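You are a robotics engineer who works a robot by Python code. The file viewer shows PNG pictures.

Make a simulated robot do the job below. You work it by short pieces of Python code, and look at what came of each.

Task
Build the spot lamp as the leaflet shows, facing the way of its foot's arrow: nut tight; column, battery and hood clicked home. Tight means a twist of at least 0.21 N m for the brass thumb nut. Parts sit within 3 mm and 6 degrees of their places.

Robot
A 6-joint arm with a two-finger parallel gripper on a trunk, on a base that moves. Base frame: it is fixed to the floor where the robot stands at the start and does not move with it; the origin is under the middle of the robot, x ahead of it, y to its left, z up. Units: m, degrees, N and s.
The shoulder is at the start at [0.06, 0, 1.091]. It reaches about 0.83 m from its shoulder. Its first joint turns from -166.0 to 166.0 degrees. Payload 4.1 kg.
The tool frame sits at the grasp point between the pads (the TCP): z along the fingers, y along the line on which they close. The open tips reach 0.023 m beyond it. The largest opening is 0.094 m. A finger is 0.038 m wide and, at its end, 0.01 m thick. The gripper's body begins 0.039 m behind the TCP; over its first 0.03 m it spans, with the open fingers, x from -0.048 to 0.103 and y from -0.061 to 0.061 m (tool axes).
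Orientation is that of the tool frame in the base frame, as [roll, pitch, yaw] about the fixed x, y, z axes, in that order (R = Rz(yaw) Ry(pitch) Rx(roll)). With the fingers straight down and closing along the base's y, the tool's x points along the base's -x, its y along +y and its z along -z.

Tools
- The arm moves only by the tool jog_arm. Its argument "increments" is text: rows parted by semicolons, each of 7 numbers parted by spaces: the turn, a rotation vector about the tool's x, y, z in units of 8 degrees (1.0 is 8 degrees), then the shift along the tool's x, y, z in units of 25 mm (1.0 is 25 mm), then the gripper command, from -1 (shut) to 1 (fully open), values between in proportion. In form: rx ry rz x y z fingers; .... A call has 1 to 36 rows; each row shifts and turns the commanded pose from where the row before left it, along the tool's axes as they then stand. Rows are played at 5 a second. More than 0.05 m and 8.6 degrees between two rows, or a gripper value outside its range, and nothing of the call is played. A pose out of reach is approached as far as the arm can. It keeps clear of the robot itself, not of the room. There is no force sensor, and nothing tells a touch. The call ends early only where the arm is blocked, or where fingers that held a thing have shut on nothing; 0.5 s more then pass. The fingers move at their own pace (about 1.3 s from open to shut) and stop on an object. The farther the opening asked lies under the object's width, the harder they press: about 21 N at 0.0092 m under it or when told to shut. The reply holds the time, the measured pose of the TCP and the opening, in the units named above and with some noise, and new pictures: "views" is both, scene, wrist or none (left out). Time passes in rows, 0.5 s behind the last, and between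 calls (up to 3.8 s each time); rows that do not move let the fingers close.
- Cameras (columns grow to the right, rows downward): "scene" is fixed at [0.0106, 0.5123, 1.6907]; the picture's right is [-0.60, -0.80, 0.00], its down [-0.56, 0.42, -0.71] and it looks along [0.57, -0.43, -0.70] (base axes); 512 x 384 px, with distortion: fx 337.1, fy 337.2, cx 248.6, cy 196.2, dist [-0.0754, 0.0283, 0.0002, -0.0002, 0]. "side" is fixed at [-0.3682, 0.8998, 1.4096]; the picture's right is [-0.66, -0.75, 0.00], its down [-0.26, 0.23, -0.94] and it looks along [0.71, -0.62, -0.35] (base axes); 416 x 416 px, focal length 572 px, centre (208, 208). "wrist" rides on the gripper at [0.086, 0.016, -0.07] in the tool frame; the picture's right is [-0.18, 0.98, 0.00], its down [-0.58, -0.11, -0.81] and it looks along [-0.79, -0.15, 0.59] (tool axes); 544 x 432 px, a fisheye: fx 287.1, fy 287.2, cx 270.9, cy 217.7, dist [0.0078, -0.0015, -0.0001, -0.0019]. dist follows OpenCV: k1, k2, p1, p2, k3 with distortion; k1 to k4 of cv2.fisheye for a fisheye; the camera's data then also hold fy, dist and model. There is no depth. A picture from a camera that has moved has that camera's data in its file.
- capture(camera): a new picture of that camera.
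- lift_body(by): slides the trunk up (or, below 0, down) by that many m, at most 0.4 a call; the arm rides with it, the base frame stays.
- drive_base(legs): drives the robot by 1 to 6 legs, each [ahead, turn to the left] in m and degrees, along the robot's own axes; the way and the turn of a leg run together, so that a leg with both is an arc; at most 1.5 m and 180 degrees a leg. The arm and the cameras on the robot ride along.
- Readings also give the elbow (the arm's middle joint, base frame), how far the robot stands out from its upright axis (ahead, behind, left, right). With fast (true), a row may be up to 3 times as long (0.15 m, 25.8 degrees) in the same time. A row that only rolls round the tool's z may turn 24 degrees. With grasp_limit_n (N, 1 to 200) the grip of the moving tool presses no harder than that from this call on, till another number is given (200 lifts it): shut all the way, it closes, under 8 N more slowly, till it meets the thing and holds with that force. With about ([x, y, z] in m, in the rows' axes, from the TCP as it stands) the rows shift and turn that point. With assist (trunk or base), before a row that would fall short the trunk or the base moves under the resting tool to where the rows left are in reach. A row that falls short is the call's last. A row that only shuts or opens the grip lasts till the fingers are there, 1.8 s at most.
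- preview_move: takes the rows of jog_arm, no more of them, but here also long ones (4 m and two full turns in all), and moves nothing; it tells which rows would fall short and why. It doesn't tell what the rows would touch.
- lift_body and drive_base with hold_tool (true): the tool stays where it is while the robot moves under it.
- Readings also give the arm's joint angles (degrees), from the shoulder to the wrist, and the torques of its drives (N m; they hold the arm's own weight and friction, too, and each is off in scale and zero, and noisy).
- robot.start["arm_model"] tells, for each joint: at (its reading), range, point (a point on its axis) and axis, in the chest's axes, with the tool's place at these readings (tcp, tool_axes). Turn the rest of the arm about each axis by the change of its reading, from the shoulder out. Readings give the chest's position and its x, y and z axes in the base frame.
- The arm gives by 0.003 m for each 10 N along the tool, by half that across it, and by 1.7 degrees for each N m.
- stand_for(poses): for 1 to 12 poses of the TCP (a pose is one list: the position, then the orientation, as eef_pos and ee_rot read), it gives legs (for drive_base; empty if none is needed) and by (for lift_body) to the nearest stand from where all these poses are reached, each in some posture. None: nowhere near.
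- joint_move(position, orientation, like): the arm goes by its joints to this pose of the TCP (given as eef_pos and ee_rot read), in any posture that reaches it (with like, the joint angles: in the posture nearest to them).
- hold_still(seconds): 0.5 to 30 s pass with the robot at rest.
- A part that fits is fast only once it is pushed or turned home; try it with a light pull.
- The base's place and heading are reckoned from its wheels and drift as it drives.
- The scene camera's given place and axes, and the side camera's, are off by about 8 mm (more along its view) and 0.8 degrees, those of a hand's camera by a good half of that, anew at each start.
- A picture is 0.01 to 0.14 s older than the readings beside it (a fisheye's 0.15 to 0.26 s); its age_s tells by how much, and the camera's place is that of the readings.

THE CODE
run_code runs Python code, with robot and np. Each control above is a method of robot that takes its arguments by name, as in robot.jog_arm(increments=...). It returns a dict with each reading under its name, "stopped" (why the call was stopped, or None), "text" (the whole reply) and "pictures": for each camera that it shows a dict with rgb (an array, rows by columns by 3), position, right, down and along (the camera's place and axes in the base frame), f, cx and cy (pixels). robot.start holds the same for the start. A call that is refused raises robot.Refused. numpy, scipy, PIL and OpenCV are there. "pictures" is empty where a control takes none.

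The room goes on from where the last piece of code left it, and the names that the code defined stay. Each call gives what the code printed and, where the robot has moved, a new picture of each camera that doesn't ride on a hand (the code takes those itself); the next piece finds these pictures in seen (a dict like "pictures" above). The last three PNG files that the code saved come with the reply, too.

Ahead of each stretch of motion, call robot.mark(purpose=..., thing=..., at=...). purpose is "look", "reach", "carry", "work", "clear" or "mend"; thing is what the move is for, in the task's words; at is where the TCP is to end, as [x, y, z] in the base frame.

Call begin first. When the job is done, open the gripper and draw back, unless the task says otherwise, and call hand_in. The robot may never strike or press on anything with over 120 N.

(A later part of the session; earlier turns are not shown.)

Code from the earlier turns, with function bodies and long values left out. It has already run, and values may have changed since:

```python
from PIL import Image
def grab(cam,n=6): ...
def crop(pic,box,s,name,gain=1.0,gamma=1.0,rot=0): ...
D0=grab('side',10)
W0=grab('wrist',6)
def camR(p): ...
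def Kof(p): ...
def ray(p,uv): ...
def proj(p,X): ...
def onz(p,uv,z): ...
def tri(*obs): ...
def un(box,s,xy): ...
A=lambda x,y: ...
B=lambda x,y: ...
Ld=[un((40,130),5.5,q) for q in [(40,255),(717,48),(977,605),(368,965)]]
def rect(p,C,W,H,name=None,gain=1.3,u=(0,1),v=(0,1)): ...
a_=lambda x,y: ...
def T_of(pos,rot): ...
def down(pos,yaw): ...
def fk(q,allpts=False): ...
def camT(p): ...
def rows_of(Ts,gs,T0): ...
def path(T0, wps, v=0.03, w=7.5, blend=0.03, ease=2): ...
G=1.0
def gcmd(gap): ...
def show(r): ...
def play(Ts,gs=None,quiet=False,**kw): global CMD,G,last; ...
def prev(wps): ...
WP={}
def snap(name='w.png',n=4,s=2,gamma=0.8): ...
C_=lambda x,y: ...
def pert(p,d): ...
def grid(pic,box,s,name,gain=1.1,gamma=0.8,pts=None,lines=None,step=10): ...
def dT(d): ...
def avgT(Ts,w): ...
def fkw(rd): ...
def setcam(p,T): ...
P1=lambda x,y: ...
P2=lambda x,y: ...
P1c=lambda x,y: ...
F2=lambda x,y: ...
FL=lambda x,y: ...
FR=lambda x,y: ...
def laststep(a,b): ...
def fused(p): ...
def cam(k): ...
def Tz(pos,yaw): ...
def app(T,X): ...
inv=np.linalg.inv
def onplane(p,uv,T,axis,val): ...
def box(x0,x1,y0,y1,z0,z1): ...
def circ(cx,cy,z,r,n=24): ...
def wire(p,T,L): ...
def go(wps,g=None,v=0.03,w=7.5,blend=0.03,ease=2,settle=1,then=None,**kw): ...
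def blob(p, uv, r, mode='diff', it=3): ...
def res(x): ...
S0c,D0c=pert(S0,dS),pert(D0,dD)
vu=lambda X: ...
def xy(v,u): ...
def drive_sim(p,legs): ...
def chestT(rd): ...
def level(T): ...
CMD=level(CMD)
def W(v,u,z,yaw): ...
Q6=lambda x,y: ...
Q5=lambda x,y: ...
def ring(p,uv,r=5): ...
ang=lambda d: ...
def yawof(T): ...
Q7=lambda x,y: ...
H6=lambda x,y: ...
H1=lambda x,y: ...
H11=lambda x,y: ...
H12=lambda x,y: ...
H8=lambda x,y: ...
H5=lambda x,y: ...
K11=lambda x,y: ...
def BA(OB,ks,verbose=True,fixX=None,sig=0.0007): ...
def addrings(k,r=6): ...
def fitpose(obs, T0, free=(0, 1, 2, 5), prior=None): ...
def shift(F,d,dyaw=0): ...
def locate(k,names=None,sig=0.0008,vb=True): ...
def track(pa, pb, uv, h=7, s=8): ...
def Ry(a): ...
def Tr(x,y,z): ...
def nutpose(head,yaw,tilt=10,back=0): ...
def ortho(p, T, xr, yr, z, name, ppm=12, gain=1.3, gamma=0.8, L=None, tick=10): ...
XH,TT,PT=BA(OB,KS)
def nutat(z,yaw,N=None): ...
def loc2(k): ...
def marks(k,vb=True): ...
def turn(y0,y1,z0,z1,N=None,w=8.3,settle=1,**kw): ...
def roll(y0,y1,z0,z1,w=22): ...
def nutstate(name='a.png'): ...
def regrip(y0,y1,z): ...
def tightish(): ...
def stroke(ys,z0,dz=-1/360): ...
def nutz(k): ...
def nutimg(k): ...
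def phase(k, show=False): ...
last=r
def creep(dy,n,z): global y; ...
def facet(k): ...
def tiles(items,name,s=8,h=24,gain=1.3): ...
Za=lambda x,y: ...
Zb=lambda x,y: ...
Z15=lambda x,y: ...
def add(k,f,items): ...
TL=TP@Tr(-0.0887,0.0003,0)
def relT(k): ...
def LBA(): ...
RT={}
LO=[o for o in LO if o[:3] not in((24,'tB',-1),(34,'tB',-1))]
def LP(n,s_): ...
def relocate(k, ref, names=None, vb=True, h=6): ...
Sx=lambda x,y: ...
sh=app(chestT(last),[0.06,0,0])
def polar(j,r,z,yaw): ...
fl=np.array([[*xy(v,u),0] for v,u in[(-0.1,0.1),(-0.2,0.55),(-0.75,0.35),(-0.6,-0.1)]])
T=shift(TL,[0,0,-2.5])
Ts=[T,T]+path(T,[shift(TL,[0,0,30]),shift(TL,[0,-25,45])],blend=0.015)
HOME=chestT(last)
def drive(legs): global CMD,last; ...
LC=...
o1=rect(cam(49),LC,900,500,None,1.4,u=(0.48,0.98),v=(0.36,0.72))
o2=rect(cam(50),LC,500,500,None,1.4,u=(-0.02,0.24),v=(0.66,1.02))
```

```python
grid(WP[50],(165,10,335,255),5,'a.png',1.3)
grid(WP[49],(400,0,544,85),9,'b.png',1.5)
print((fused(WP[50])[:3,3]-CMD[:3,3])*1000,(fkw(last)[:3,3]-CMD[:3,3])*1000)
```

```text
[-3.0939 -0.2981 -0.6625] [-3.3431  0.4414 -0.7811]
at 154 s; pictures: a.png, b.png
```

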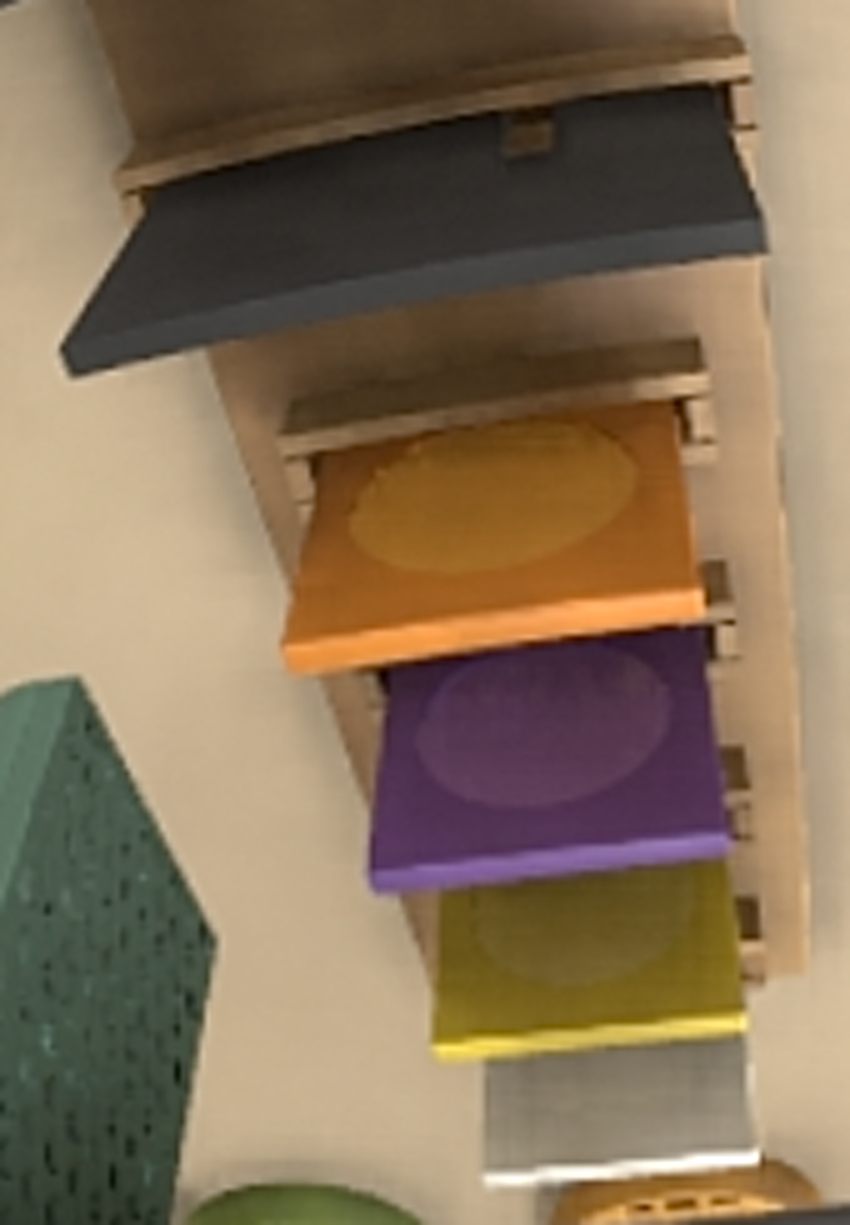

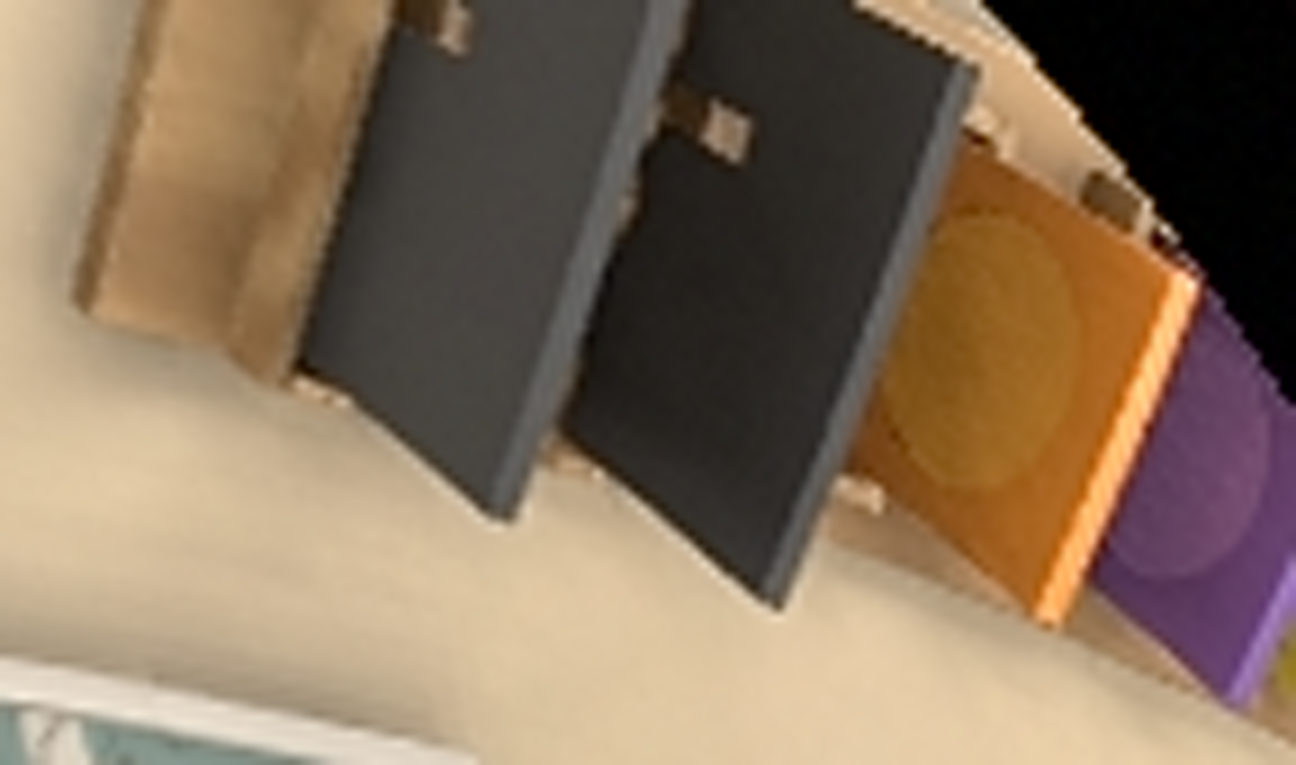

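```python
R50=lambda x,y:un((165,10),5,(x,y));R49=lambda x,y:un((400,0),9,(x,y))
c49,c50=cam(49),cam(50)
for n,a,b in[('or far back',(287,675),(1057,630)),('or near back',(706,614),(1201,281)),('or far front',(281,648),(1032,614)),('or near front',(702,588),(1177,262)),('d2 far back',(71,379),(781,611)),('d2 near back',(769,250),(980,68)),('d2 far front',(59,349),(757,600)),('d2 near front',(763,216),(956,60))]:
    X,e=tri((c50,R50(*a)),(c49,R49(*b)));print(n,vu(X),e)
print('d1',vu(tri((c50,F2(303,31)),(c49,R49(512,522)))[0]))
for z in(0.860,0.864):
  for n,a,b in[('or',(287,675),(706,614)),('pu',(371,895),(731,855)),('ye',(434,1063),(748,1033)),('wh',(484,1186),(760,1163))]:
    p,q=onz(c50,R50(*a),z),onz(c50,R50(*b),z);print(z,n,vu((p+q)/2),np.linalg.norm(p-q),ang(p-q))
for n,q in(('orange',(133,175)),('green',(80,189)),('blue',(36,202)),('disc',(116,263))): print(n,(onz(c49,F2(*q),PT[n][2])-PT[n])*1000)
print(vu(fused(WP[50])[:3,3]))
```

```text
or far back [0.1154 0.2528 0.8596] [array([-0.8,  0.7]), array([-0.1, -0.6])]
or near back [0.0639 0.2477 0.865 ] [array([-1.3, -0.2]), array([ 0.3, -0.5])]
or far front [0.1155 0.2501 0.8572] [array([-0.6,  0.5]), array([-0.1, -0.4])]
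or near front [0.0638 0.2472 0.8607] [array([-0.9, -0.1]), array([ 0.2, -0.3])]
d2 far back [0.1255 0.206  0.8624] [array([-1.1,  0.9]), array([-0.1, -0.7])]
d2 near back [0.0537 0.2037 0.8656] [array([-2. , -0.3]), array([ 0.5, -0.7])]
d2 far front [0.1254 0.2023 0.8622] [array([-0.9,  0.7]), array([-0.1, -0.6])]
d2 near front [0.0541 0.1999 0.8659] [array([-2.2, -0.3]), array([ 0.5, -0.8])]
d1 [0.125  0.1649 0.8631]
0.86 or [0.0889 0.2519 0.86  ] 0.05142614034379103 14.05011043953728
0.86 pu [0.089  0.2933 0.86  ] 0.051272420294674596 13.306768216283128
0.86 ye [0.0892 0.3351 0.86  ] 0.05168910827224328 13.271676530205177
0.86 wh [0.0891 0.3755 0.86  ] 0.051678396922259034 12.95106422070956
0.864 or [0.0882 0.2488 0.864 ] 0.04993006883154851 14.050110439537264
0.864 pu [0.0883 0.2891 0.864 ] 0.04978082075300583 13.306768216283114
0.864 ye [0.0885 0.3296 0.864 ] 0.05018538658785558 13.271676530205191
0.864 wh [0.0884 0.3689 0.864 ] 0.05017498684876538 12.951064220709547
orange [ 1.6409 -0.1802  0.    ]
green [ 2.5204 -0.4161  0.    ]
blue [ 3.0242 -0.3389  0.    ]
disc [ 3.3788 -0.687   0.    ]
[0.0839 0.2344 0.9243]
at 154 s; pictures: none, as the robot has not moved
```

```python
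def sync(f=0.8):
    e=fused(WP[len(WP)-1])[:3,3]-CMD[:3,3];CMD[:3,3]+=f*e;print('sync',np.round(e*1000,1))
sync(0.9)
go(W(0.0883,0.236,0.873,-76.3),v=0.018,then=-1);snap('a.png');kg=len(WP)-1;print(vu(fused(WP[kg])[:3,3]))
robot.mark(purpose='carry',thing='orange slide',at=list(app(TL,[0.137,0,0.069])))
def carrypose(Thome): return level(chestT(last)@inv(HOME)@Thome)
pre=down(app(TL,[0.137,0,0.135]),yawof(TL));Tc=carrypose(pre);print(vu(Tc[:3,3]))
go([W(0.0883,0.236,0.96,-76.3),W(0.10,0.15,1.01,-76.3),W(0.135,-0.05,1.04,-76),Tc],settle=0)
snap('b.png');
```

```text
sync [-3.1 -0.3 -0.7]
t 156.4 pos [0.4945, 0.3644, 0.8712] rot [179.9, -0.4, -76.0] gap 0.049 | meas-cmd mm [ 0.5  1.6 -1.8] deg [-0.41  0.    0.3 ] stopped None
   q [-99.1, 51.8, 0.0, 91.2, -0.5, 37.4, -59.1] tau [-0.26, -17.7, -0.73, -3.25, 0.01, -0.07, 0.06] chest [0.1045, 0.0649, 1.131]
wrist picture 51 cam in tool [ 0.0865  0.0145 -0.0702]
[0.0897 0.2375 0.8714]
[ 0.1667 -0.2163  1.0481]
t 161.1 pos [0.6756, -0.0577, 1.0492] rot [180.0, 0.0, -74.4] gap 0.049 | meas-cmd mm [-1.3  0.6  1.1] deg [ 0.   -0.    0.23] stopped None
   q [-46.9, 39.6, 0.0, 77.7, 0.0, 62.8, -113.4] tau [-0.66, -17.09, -0.5, -4.77, -0.01, -0.06, 0.07] chest [0.1045, 0.0648, 1.131]
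wrist picture 52 cam in tool [ 0.0873  0.0133 -0.0703]
at 161 s; pictures: scene, side, a.png, b.png
```

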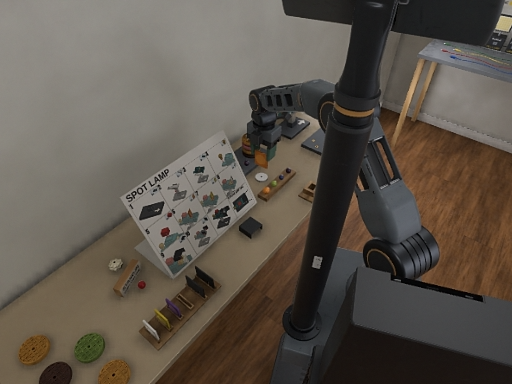

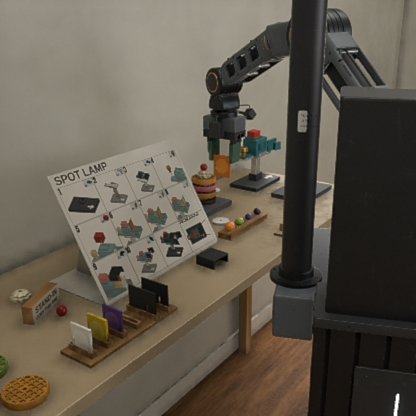

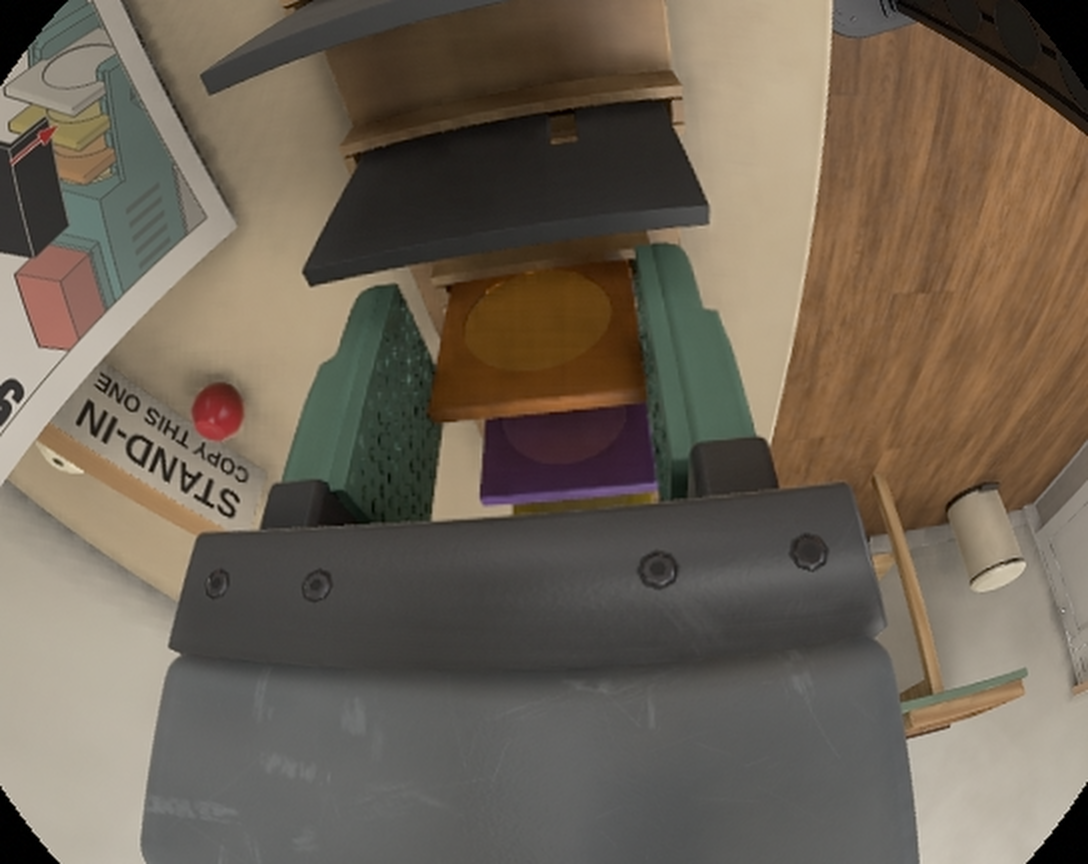

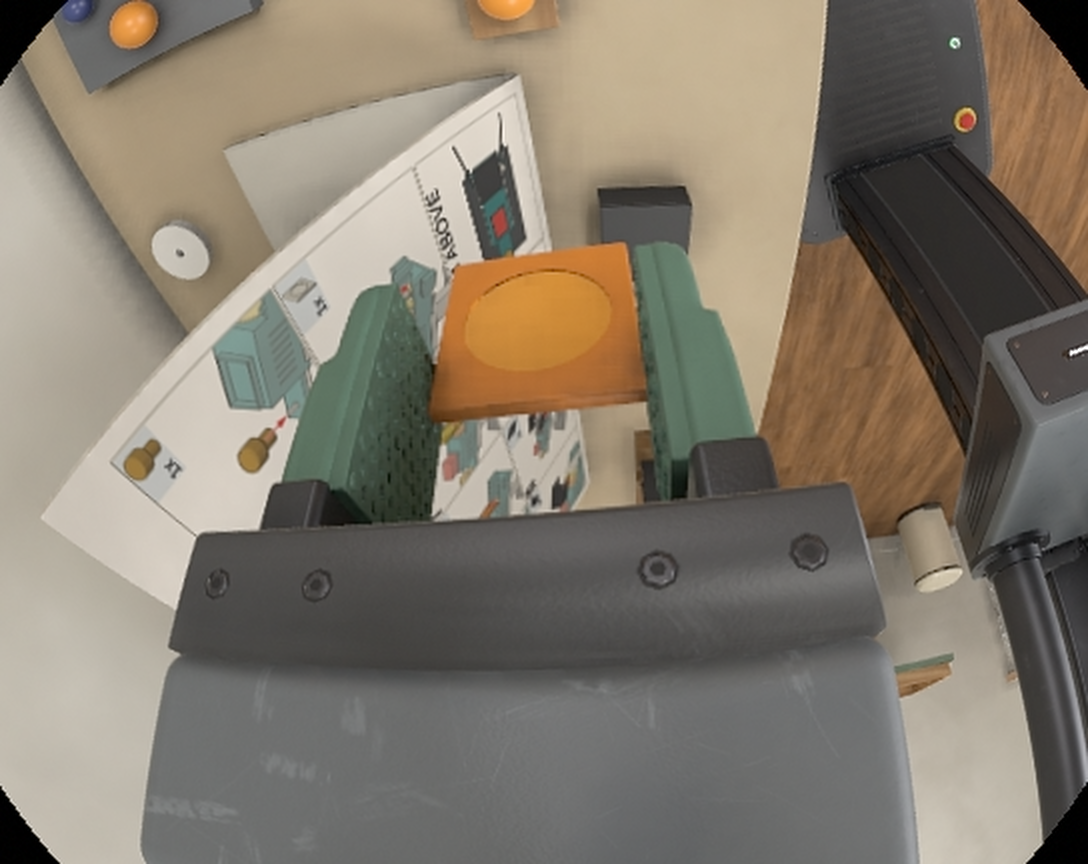

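```python
pre=down(app(TL,[0.137,0,0.168]),yawof(TL));go(carrypose(pre),settle=0)
def gohome():
    C=chestT(last);d=(inv(C)@HOME)[:2,3];a=np.arctan2(d[1],d[0]);L=np.linalg.norm(d)*(a/np.sin(a) if abs(a)>1e-6 else 1);print('leg',L,np.degrees(2*a));drive([[round(float(L),4),round(float(np.degrees(2*a)),2)]])
gohome();snap('a.png');k=len(WP)-1
print('hand in lamp',(inv(TL)@fused(WP[k]))[:3,3]*1000,yawof(inv(TL)@fused(WP[k])))
```

```text
t 162.1 pos [0.6771, -0.0566, 1.0828] rot [180.0, 0.0, -74.3] gap 0.049 | meas-cmd mm [0.2 1.8 1.7] deg [-0.    0.    0.33] stopped None
   q [-46.9, 37.4, 0.0, 75.4, 0.0, 67.3, -113.4] tau [0.04, -17.17, -0.66, -5.06, 0.05, 0.12, 0.01] chest [0.1045, 0.0649, 1.131]
leg 0.5560549766802003 -1.970890511127657
t 165.3 pos [0.9819, -0.5308, 1.0833] rot [180.0, -0.1, -76.4] gap 0.049 | meas-cmd mm [1.7 1.  2.7] deg [-0.1  -0.02  0.49] stopped None
   q [-46.9, 37.4, 0.0, 75.4, -0.1, 67.3, -113.4] tau [-0.39, -17.56, -0.55, -4.7, 0.0, -0.08, 0.09] chest [0.4131, -0.386, 1.1302]
base [0.4142, -0.3903, -56.8]
wrist picture 53 cam in tool [ 0.0865  0.0162 -0.07  ]
hand in lamp [134.5424  -6.6851 169.7783] -0.3971096659384903
at 165 s; pictures: scene, side, a.png
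```

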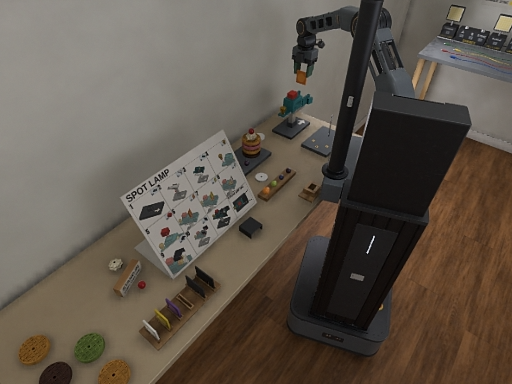

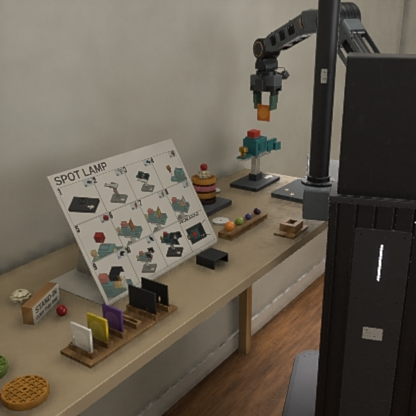

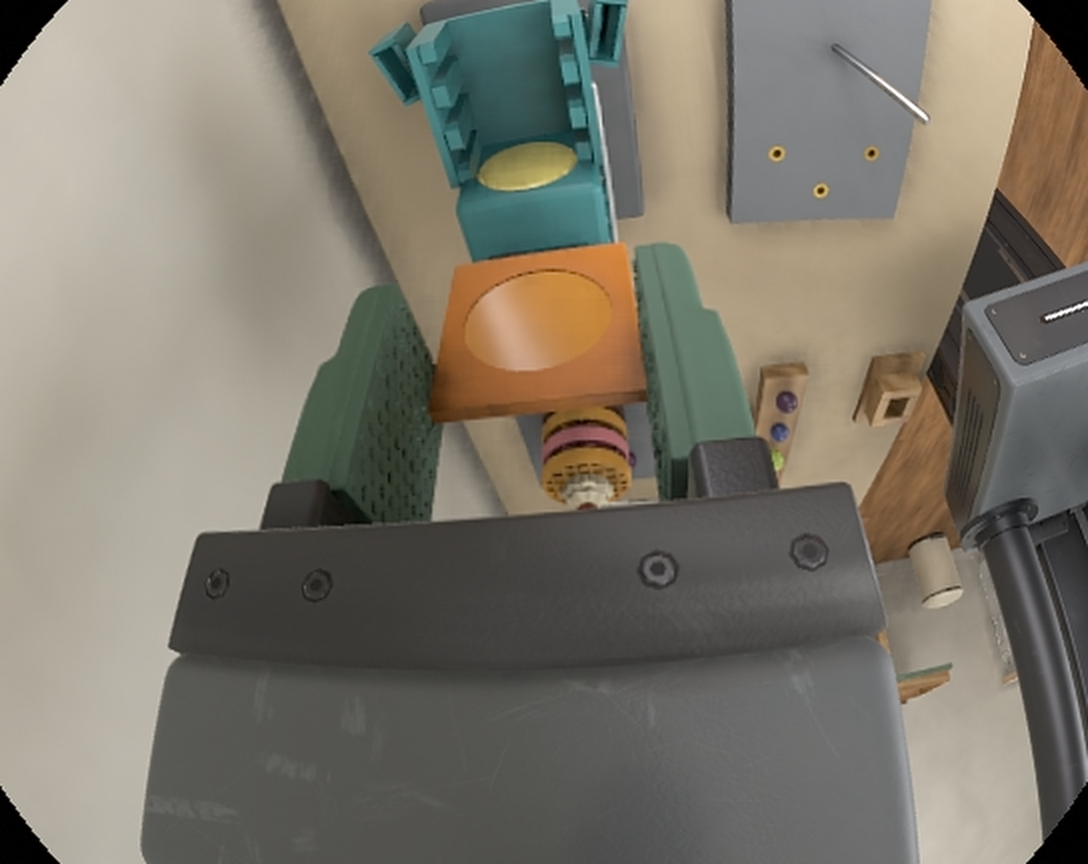

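```python
def lampwire():
    L=[]
    for s_ in(1,-1):
        for g in(['pOF','pOR','pIR','pIF'],['wOF','wOR','wIR','wIF'],*[[f'r{i}'+t for t in('OF','OR','IR','IF')] for i in(1,2,3)]):
            P=[LP(n,s_)*1000 for n in g];L+=[[a,b] for a,b in zip(P,P[1:]+P[:1])]
    return L
LW=lampwire()
grid(WP[53],(178,0,326,110),9,'a.png',1.4)
grid(WP[53],(178,0,326,110),5,'b.png',1.4,lines=wire(cam(53),TL,LW))
grid(WP[53],(205,112,335,220),8,'c.png',1.2)
for n,q in(('ringA',(776,153)),('ringB',(820,190)),('ringC',(871,153))): print(n,(onz(cam(53),ring(WP[53],F2(*q)),PT[n][2])-PT[n])*1000)
```

```text
ringA [-0.0655 -2.2143  0.    ]
ringB [-0.1823 -1.9038  0.    ]
ringC [-0.5793 -1.969   0.    ]
at 165 s; pictures: a.png, b.png, c.png
```

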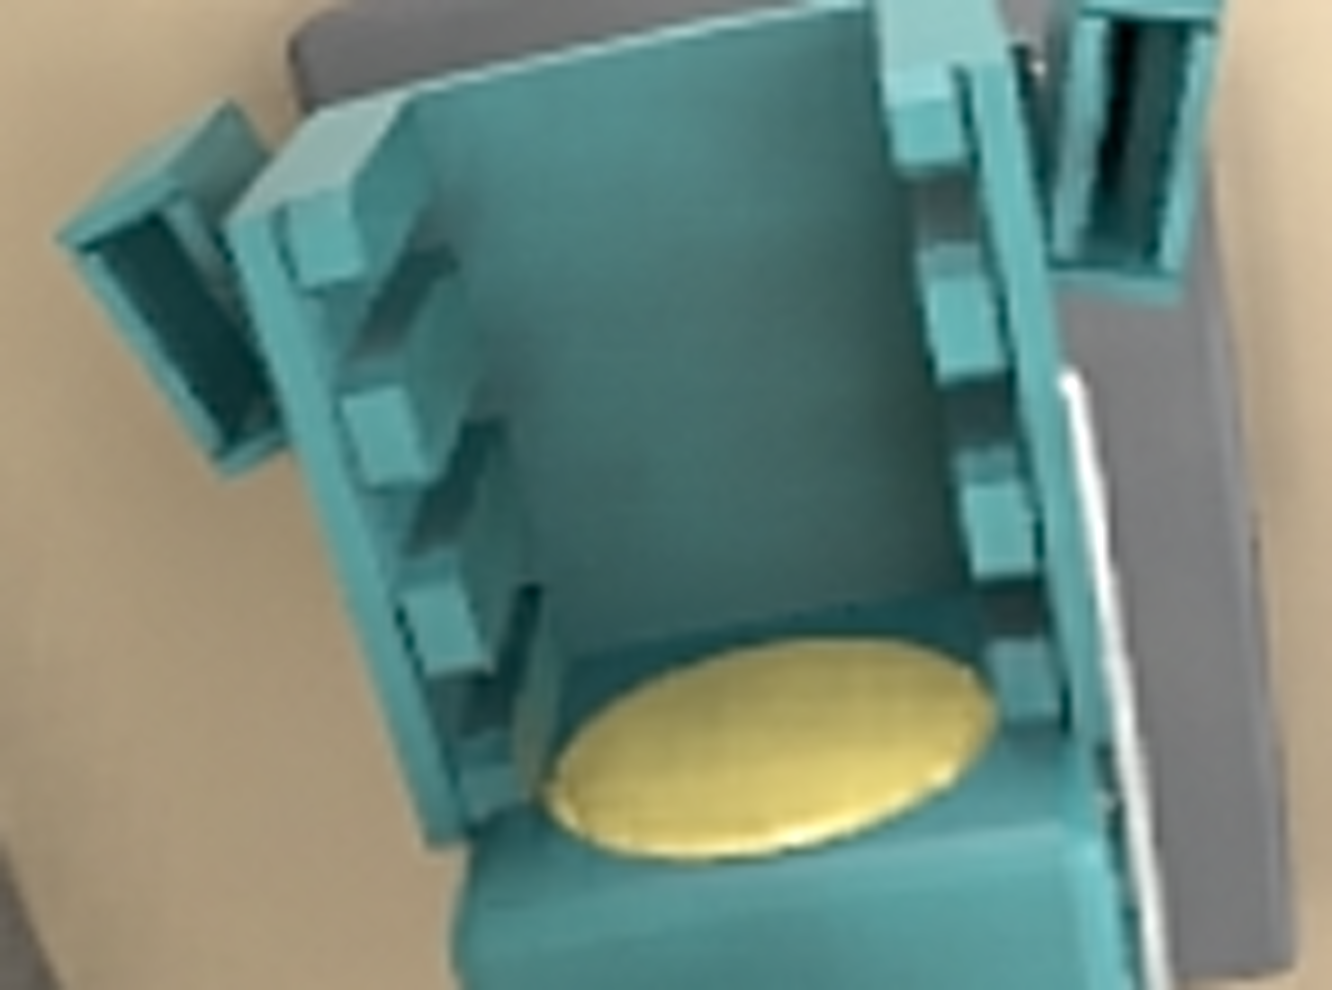

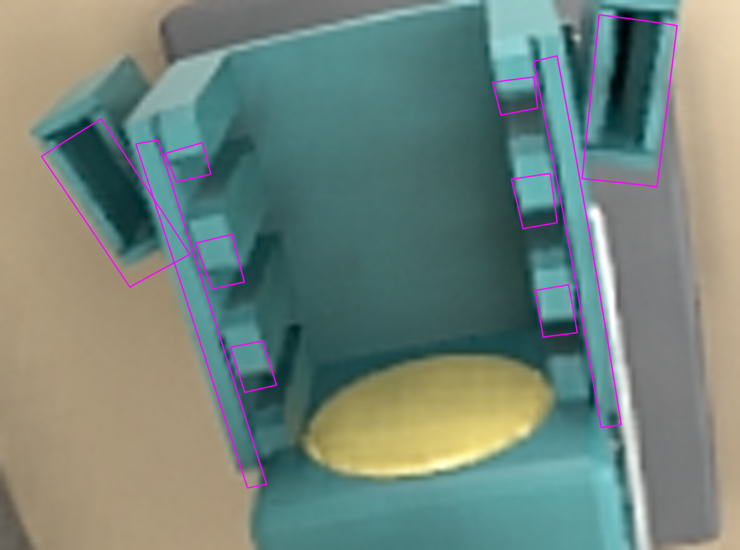

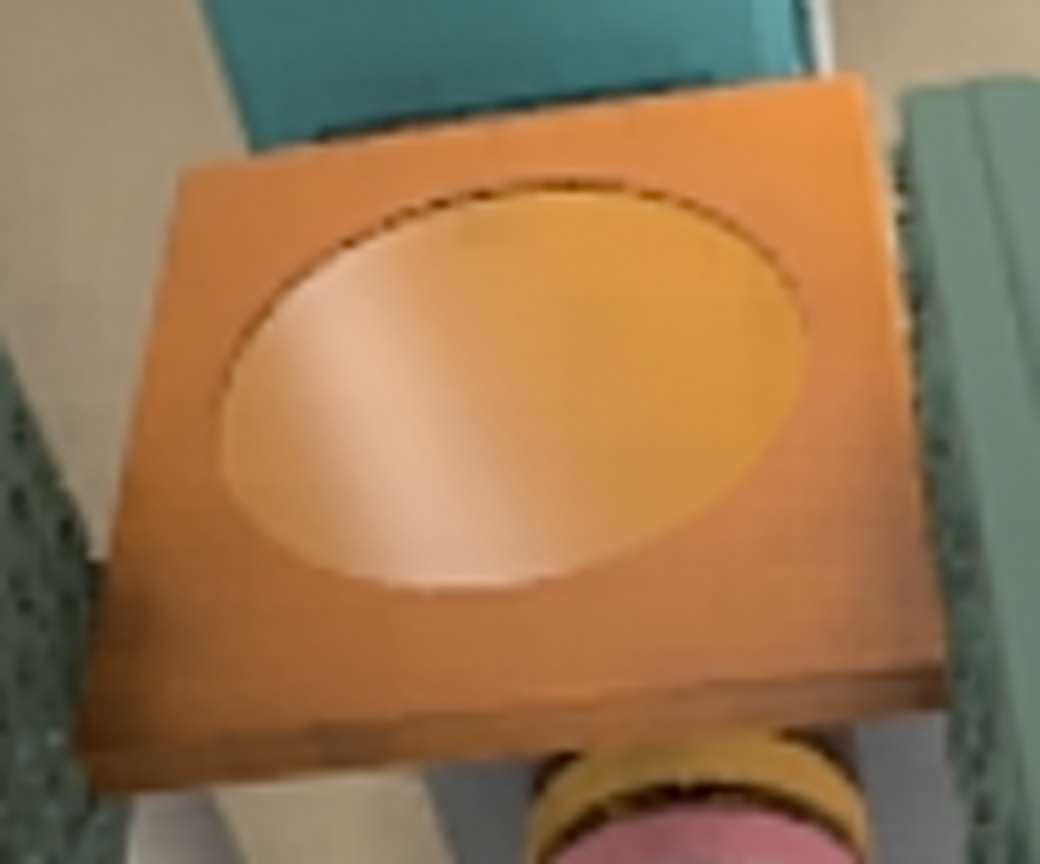

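```python
Z53=lambda x,y:un((178,0),9,(x,y));Zs=lambda x,y:un((205,112),8,(x,y))
add(53,Z53,[('pOF',1,52,240),('pIF',1,168,182),('pOR',1,222,478),('pOFb',1,228,100),('wOF',1,224,222),('wIF',1,272,212),('wOR',1,424,850),('r3OF',1,283,212),('r3IF',1,345,198),('r3IR',1,366,277),('r3OR',1,303,291),('r2OF',1,340,402),('r2IF',1,401,387),('r2IR',1,428,477),('r2OR',1,367,490),('r1OF',1,398,592),('r1IF',1,460,578),('r1IR',1,486,667),('r1OR',1,426,677),
('pOR',-1,1180,303),('wOF',-1,1010,62),('wIF',-1,972,66),('r3IF',-1,886,103),('r3OF',-1,953,94),('r3OR',-1,967,160),('r3IR',-1,899,168),('r2IF',-1,923,284),('r2OF',-1,986,274),('r2OR',-1,1005,371),('r2IR',-1,941,383),('r1IF',-1,961,489),('r1OF',-1,1022,481),('r1OR',-1,1037,572),('r1IR',-1,977,579)])
RT[53]=Tr(-0.003,0,0)@relT(53);LM=LBA();LW=lampwire();print();print({n:np.round(LM[n],1) for n in('r0IF','r1IR','r1IF','r2IR','r2IF','r3IR','wOF','wOR','pOF','pOR','pIF','pIR')})
print(RT[53][:3,3]*1000,yawof(RT[53]))
ch=setcam(W0,XH)
def pair(c,a,b,w,T=np.eye(4)):
    # two pixels of a level edge of known length
    f=lambda z:np.linalg.norm(onplane(c,a,T,2,z)-onplane(c,b,T,2,z))
    z=0+(w-f(0))/(f(0.05)-f(0))*0.05;return onplane(c,a,T,2,z)*1000,onplane(c,b,T,2,z)*1000
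for w in(0.049,0.0485):
    print(w,'bottom',pair(ch,Zs(180,173),Zs(862,72),w),'top front',pair(ch,Zs(73,752),Zs(945,661),w),'top back',pair(ch,Zs(92,796),Zs(950,708),w))
for z in(0.063,0.065): print([onz(ch,Zs(*q),z)*1000 for q in((180,173),(862,72))])
c51=cam(51)
for n,a,b in[('d2 far back',(71,379),(309,287)),('d2 near back',(769,250),(709,224)),('d2 far front',(59,349),(303,270)),('d2 near front',(763,216),(708,205)),('pu far',(371,895),(481,505)),('pu near',(731,855),(656,492)),('notch top far',(504,158),(553,145)),('notch top near',(556,152),(579,142)),('holder',(114,177),(340,146)),('holder',(751,55),(681,84))]:
    X,e=tri((c50,R50(*a)),(c51,F2(*b)));print(n,vu(X),e)
print('rack top',[tri((S0c,Sx(*a)),(D0c,un((55,270),8,b)))[0][2] for a,b in[((352,730),(42,650)),((506,872),(290,766)),((1011,361),(981,295))]],'slide top',[tri((S0c,Sx(*a)),(D0c,un((55,270),8,b)))[0][2] for a,b in[((388,643),(130,415)),((478,555),(261,343)),((656,391),(503,205))]])
```

```text
166.9465952511059 264 [((1, 'wOF', -1), array([0.7, 0.8])), ((11, 'tB', -1), array([ 0.3, -0.9])), ((11, 'wOR', 1), array([-0.9, -1.1])), ((12, 'tB', -1), array([0.9, 0.1])), ((15, 'tF', -1), array([-1.3, -0.7])), ((24, 'tF', -1), array([-1. , -0.7])), ((27, 'tF', -1), array([0.8, 0.3])), ((45, 'pOR', -1), array([0.1, 1.1])), ((45, 'pORb', -1), array([-0.2, -0.8])), ((45, 'pOFb', -1), array([0.1, 0.9])), ((45, 'r3OF', -1), array([-0.3,  1.1])), ((45, 'tB', -1), array([0.9, 0.4])), ((53, 'pOFb', 1), array([-9.1,  4.2])), ((53, 'r3OF', 1), array([0.3, 1.9])), ((53, 'r3IF', 1), array([0.5, 1.6])), ((53, 'wIF', -1), array([-1. ,  0.4]))]
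1 [-0.7  0.7 -1.2] [ 0.03  0.03 -0.01]; 5 [-0.2 -0.1 -0.2] [-0.02 -0.01  0.12]; 6 [ 0.4  0.1 -0.1] [-0.01 -0.01  0.17]; 8 [ 0.2 -0.2 -0.1] [-0.01 -0.02  0.12]; 11 [-0.5  0.6  0.8] [ 0.08 -0.07  0.16]; 12 [-0.7 -0.   0.4] [-0.11  0.08 -0.12]; 15 [-0.6 -0.1 -0.3] [0.07 0.1  0.03]; 24 [ 1.4  0.  -0.8] [-0.04 -0.05 -0.65]; 27 [0.3 0.1 0. ] [-0.22 -0.11  0.26]; 34 [0.8 0.6 0.3] [ 0.01 -0.04 -0.52]; 45 [0.9 0.2 0. ] [ 0.09  0.23 -0.2 ]; 53 [-0.8 -0.2  2.7] [ 0.09 -0.09 -0.45]; 
{'r0IF': array([121.7,  20.2,  40.3]), 'r1IR': array([131.2,  20.3,  40.3]), 'r1IF': array([139.1,  20.4,  40.3]), 'r2IR': array([149. ,  20.4,  40.3]), 'r2IF': array([157. ,  20.2,  40.3]), 'r3IR': array([166.8,  20.4,  40.3]), 'wOF': array([174.1,  29.4,  40.3]), 'wOR': array([114.5,  29.8,  40.4]), 'pOF': array([174. ,  46.7,  28.7]), 'pOR': array([149.1,  40.1,  28.7]), 'pIF': array([176.5,  36.2,  28.8]), 'pIR': array([151.7,  29.9,  28.7])}
[130.7909  -6.5244 167.061 ] 0.053202869023680995
0.049 bottom (array([ -7.2511, -23.9689,  60.4277]), array([-7.1468, 25.031 , 60.4277])) top front (array([ -7.8542, -24.6351,   7.5963]), array([-8.6547, 24.3584,  7.5963])) top back (array([-11.2086, -24.5646,   6.9608]), array([-11.9178,  24.4303,   6.9608]))
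0.0485 bottom (array([ -6.2945, -23.5241,  59.0704]), array([-6.1912, 24.9758, 59.0704])) top front (array([ -6.8914, -24.1835,   6.7781]), array([-7.6838, 24.31  ,  6.7781])) top back (array([-10.2116, -24.1137,   6.1491]), array([-10.9136,  24.3812,   6.1491]))
[array([ -9.0641, -24.8118,  63.    ]), array([-8.9577, 25.1357, 63.    ])]
[array([-10.4737, -25.4672,  65.    ]), array([-10.3657,  25.217 ,  65.    ])]
d2 far back [0.1231 0.2039 0.8664] [array([-0.2, -0.1]), array([0.3, 0.1])]
d2 near back [0.053  0.2039 0.8659] [array([-0.3,  0.2]), array([ 0.5, -0.3])]
d2 far front [0.1237 0.2011 0.8646] [array([0.1, 0. ]), array([-0.1, -0. ])]
d2 near front [0.0532 0.2003 0.8659] [array([-0.3,  0.2]), array([ 0.4, -0.3])]
pu far [0.1137 0.2903 0.8627] [array([-0.1,  0. ]), array([ 0.2, -0. ])]
pu near [0.0636 0.289  0.8643] [array([-0.3,  0.1]), array([ 0.3, -0.1])]
notch top far [0.078  0.2005 0.836 ] [array([ 0.4, -0.1]), array([-0.5,  0.2])]
notch top near [0.0726 0.2014 0.8342] [array([-0.1,  0. ]), array([ 0.1, -0.1])]
holder [0.1289 0.1976 0.8169] [array([-0.2, -0.1]), array([0.3, 0.1])]
holder [0.0478 0.1978 0.815 ] [array([-0.1,  0.1]), array([ 0.1, -0.1])]
rack top [np.float64(0.809243776827899), np.float64(0.8078236926424086), np.float64(0.8095259242763321)] slide top [np.float64(0.8671180691041733), np.float64(0.8663112303463294), np.float64(0.8664566378260948)]
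at 165 s; pictures: none, as the robot has not moved
```

```python
LO=[o for o in LO if o[:3] not in((53,'pOFb',1),(53,'r3OF',1),(53,'r3IF',1))]
def lampcmd(k,pos,yaw=0):
    # command that takes the hand from its measured place on the lamp (picture k) to pos (mm), yaw
    F=level(fused(WP[k]));a=yawof(F)-yawof(RT[k]);d=Tz([0,0,0],a)[:3,:3]@(np.array(pos)/1000-RT[k][:3,3]);c=WP[k]['cmd']
    return down(c[:3,3]+d,yawof(c)+(yaw-yawof(RT[k])+180)%360-180)
def where(ref,name='a.png',names=None):
    snap(name);k=len(WP)-1;T=relocate(k,ref,names);print('hand in lamp',np.round(T[:3,3]*1000,1),'yaw',round(yawof(T),2),'z axis',np.round(T[:3,2],4));return k
go([lampcmd(53,[137,0.3,135]),lampcmd(53,[137,0.3,108])],v=0.015,blend=0.012);k=where(53)
print('slide bottom',app(RT[k],[-0.0106,0.0003,0.0625])*1000)
grid(WP[k],(170,0,350,150),7,'b.png',1.4,lines=wire(setcam(WP[k],RT[k]@XH),np.eye(4),LW))
```

```text
t 167.1 pos [0.9895, -0.5346, 1.0229] rot [180.0, 0.0, -76.4] gap 0.049 | meas-cmd mm [1.3 1.7 1.4] deg [-0.    0.    0.55] stopped None
   q [-46.6, 43.4, 0.0, 75.9, -0.1, 60.8, -113.7] tau [-0.13, -17.85, -0.54, -4.9, 0.05, -0.02, 0.07] chest [0.4134, -0.3865, 1.1302]
wrist picture 54 cam in tool [ 0.0876  0.0149 -0.0697]
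relocate 28 pts, median res 0.23 [-1.6  0.7 -3.9] [ 0.07 -0.02 -0.  ]
hand in lamp [135.5   0.2 110.3] yaw 0.1 z axis [-0.0011  0.0014 -1.    ]
slide bottom [124.8655  -0.0478  47.8567]
at 167 s; pictures: scene, side, a.png, b.png
```

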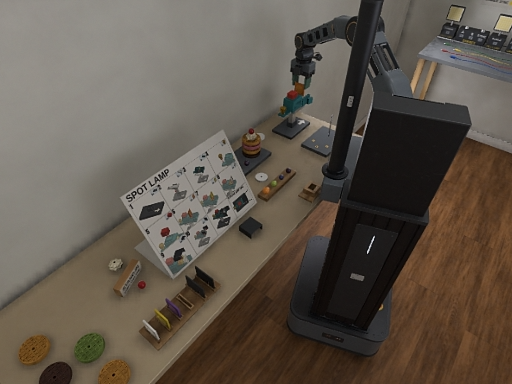

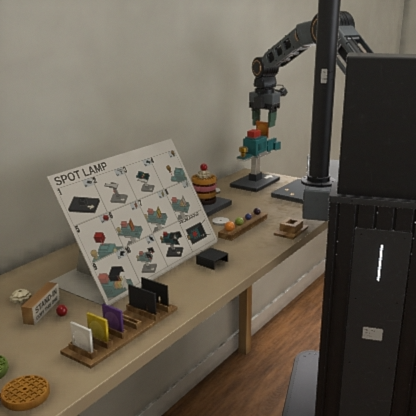

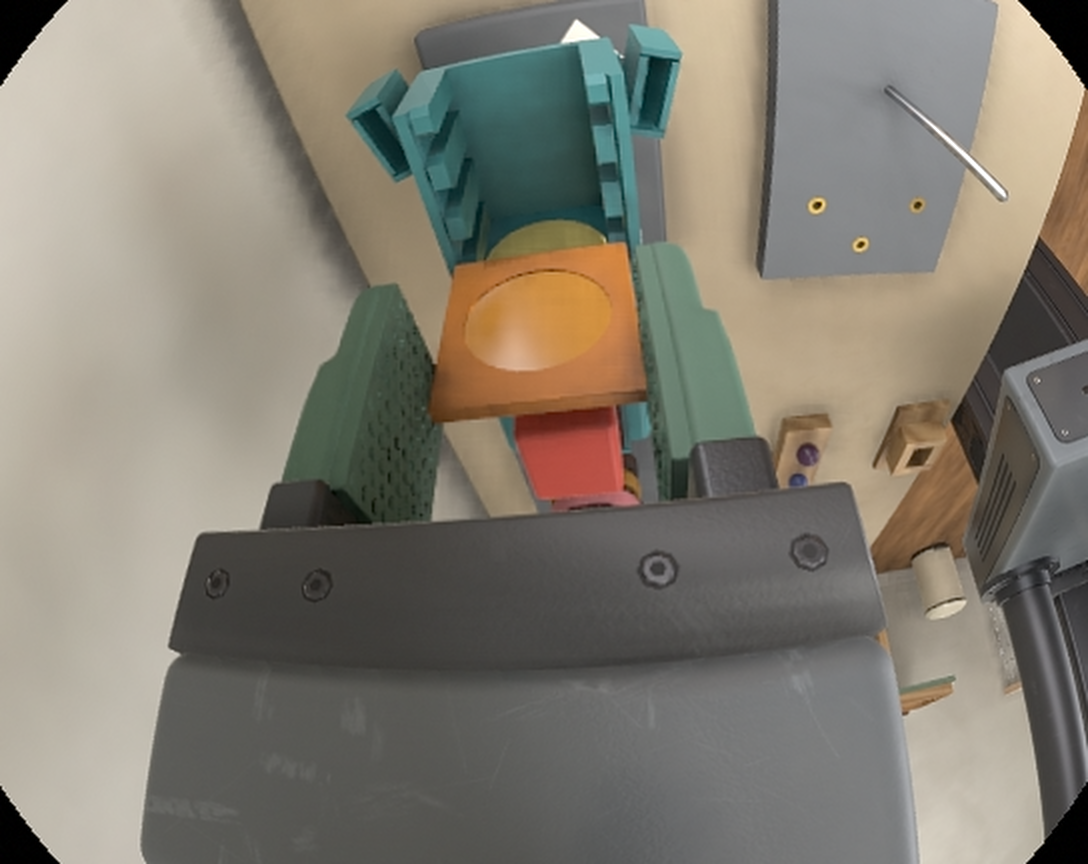

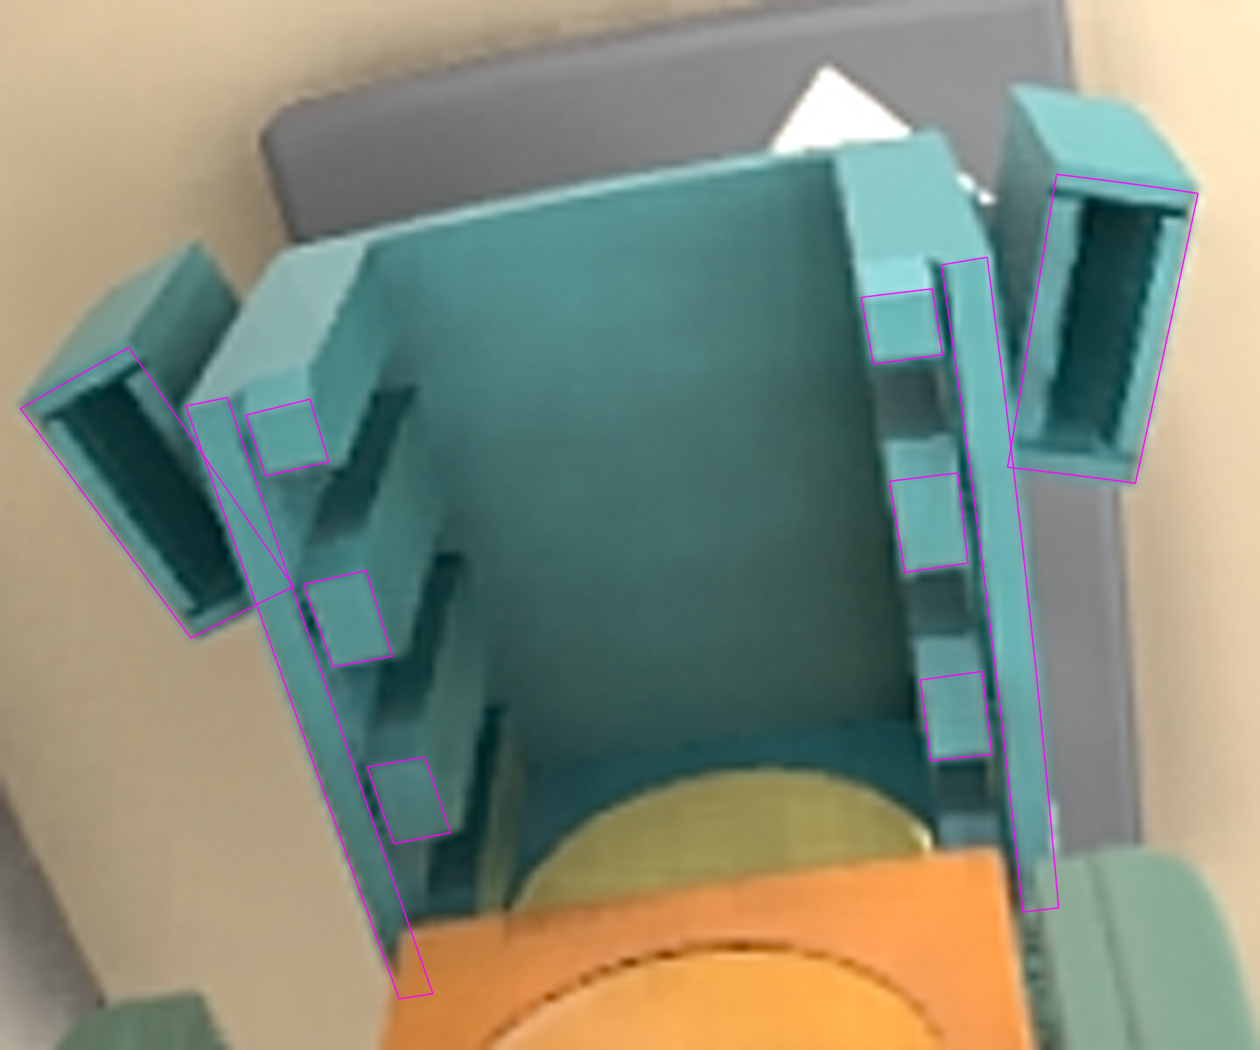

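```python
c45=setcam(WP[45],RT[45]@XH);print('floor',onplane(c45,Za(757,672),np.eye(4),1,0.0203)*1000,onplane(c45,Za(600,712),np.eye(4),1,0.0203)*1000)
zf=onplane(c45,Za(757,672),np.eye(4),1,0.0203)[2]*1000
go([lampcmd(54,[137.2,0.3,105]),lampcmd(54,[137.2,0.3,max(zf,3)+63.5])],v=0.008,blend=0.002);k=where(53)
print('slide bottom',app(RT[k],[-0.0106,0.0003,0.0625])*1000)
for q in[(545,270),(470,320),(610,315)]: print(track(WP[54],WP[k],F2(*q)))
grid(WP[k],(180,60,350,225),7,'b.png',1.4)
```

```text
floor [147.0117  20.3      5.3801] [164.8763  20.3      5.6781]
t 168.9 pos [0.9906, -0.5366, 0.9814] rot [180.0, 0.0, -76.4] gap 0.049 | meas-cmd mm [1.9 1.3 1.4] deg [-0.    0.    0.65] stopped None
   q [-46.5, 47.0, 0.0, 76.9, -0.1, 56.2, -113.8] tau [-0.5, -18.39, -0.44, -4.87, 0.05, -0.1, 0.04] chest [0.4135, -0.3865, 1.1302]
wrist picture 55 cam in tool [ 0.0861  0.0151 -0.0712]
relocate 14 pts, median res 0.36 [-1.8  0.9 -4. ] [ 0.08  0.04 -0.03]
hand in lamp [136.6   0.3  70.1] yaw 0.12 z axis [-0.0004  0.0013 -1.    ]
slide bottom [125.9285   0.104    7.6154]
[0.25   0.     0.8455]
[ 0.375  -1.5     0.7205]
[1.125  8.     0.5881]
at 169 s; pictures: scene, side, a.png, b.png
```

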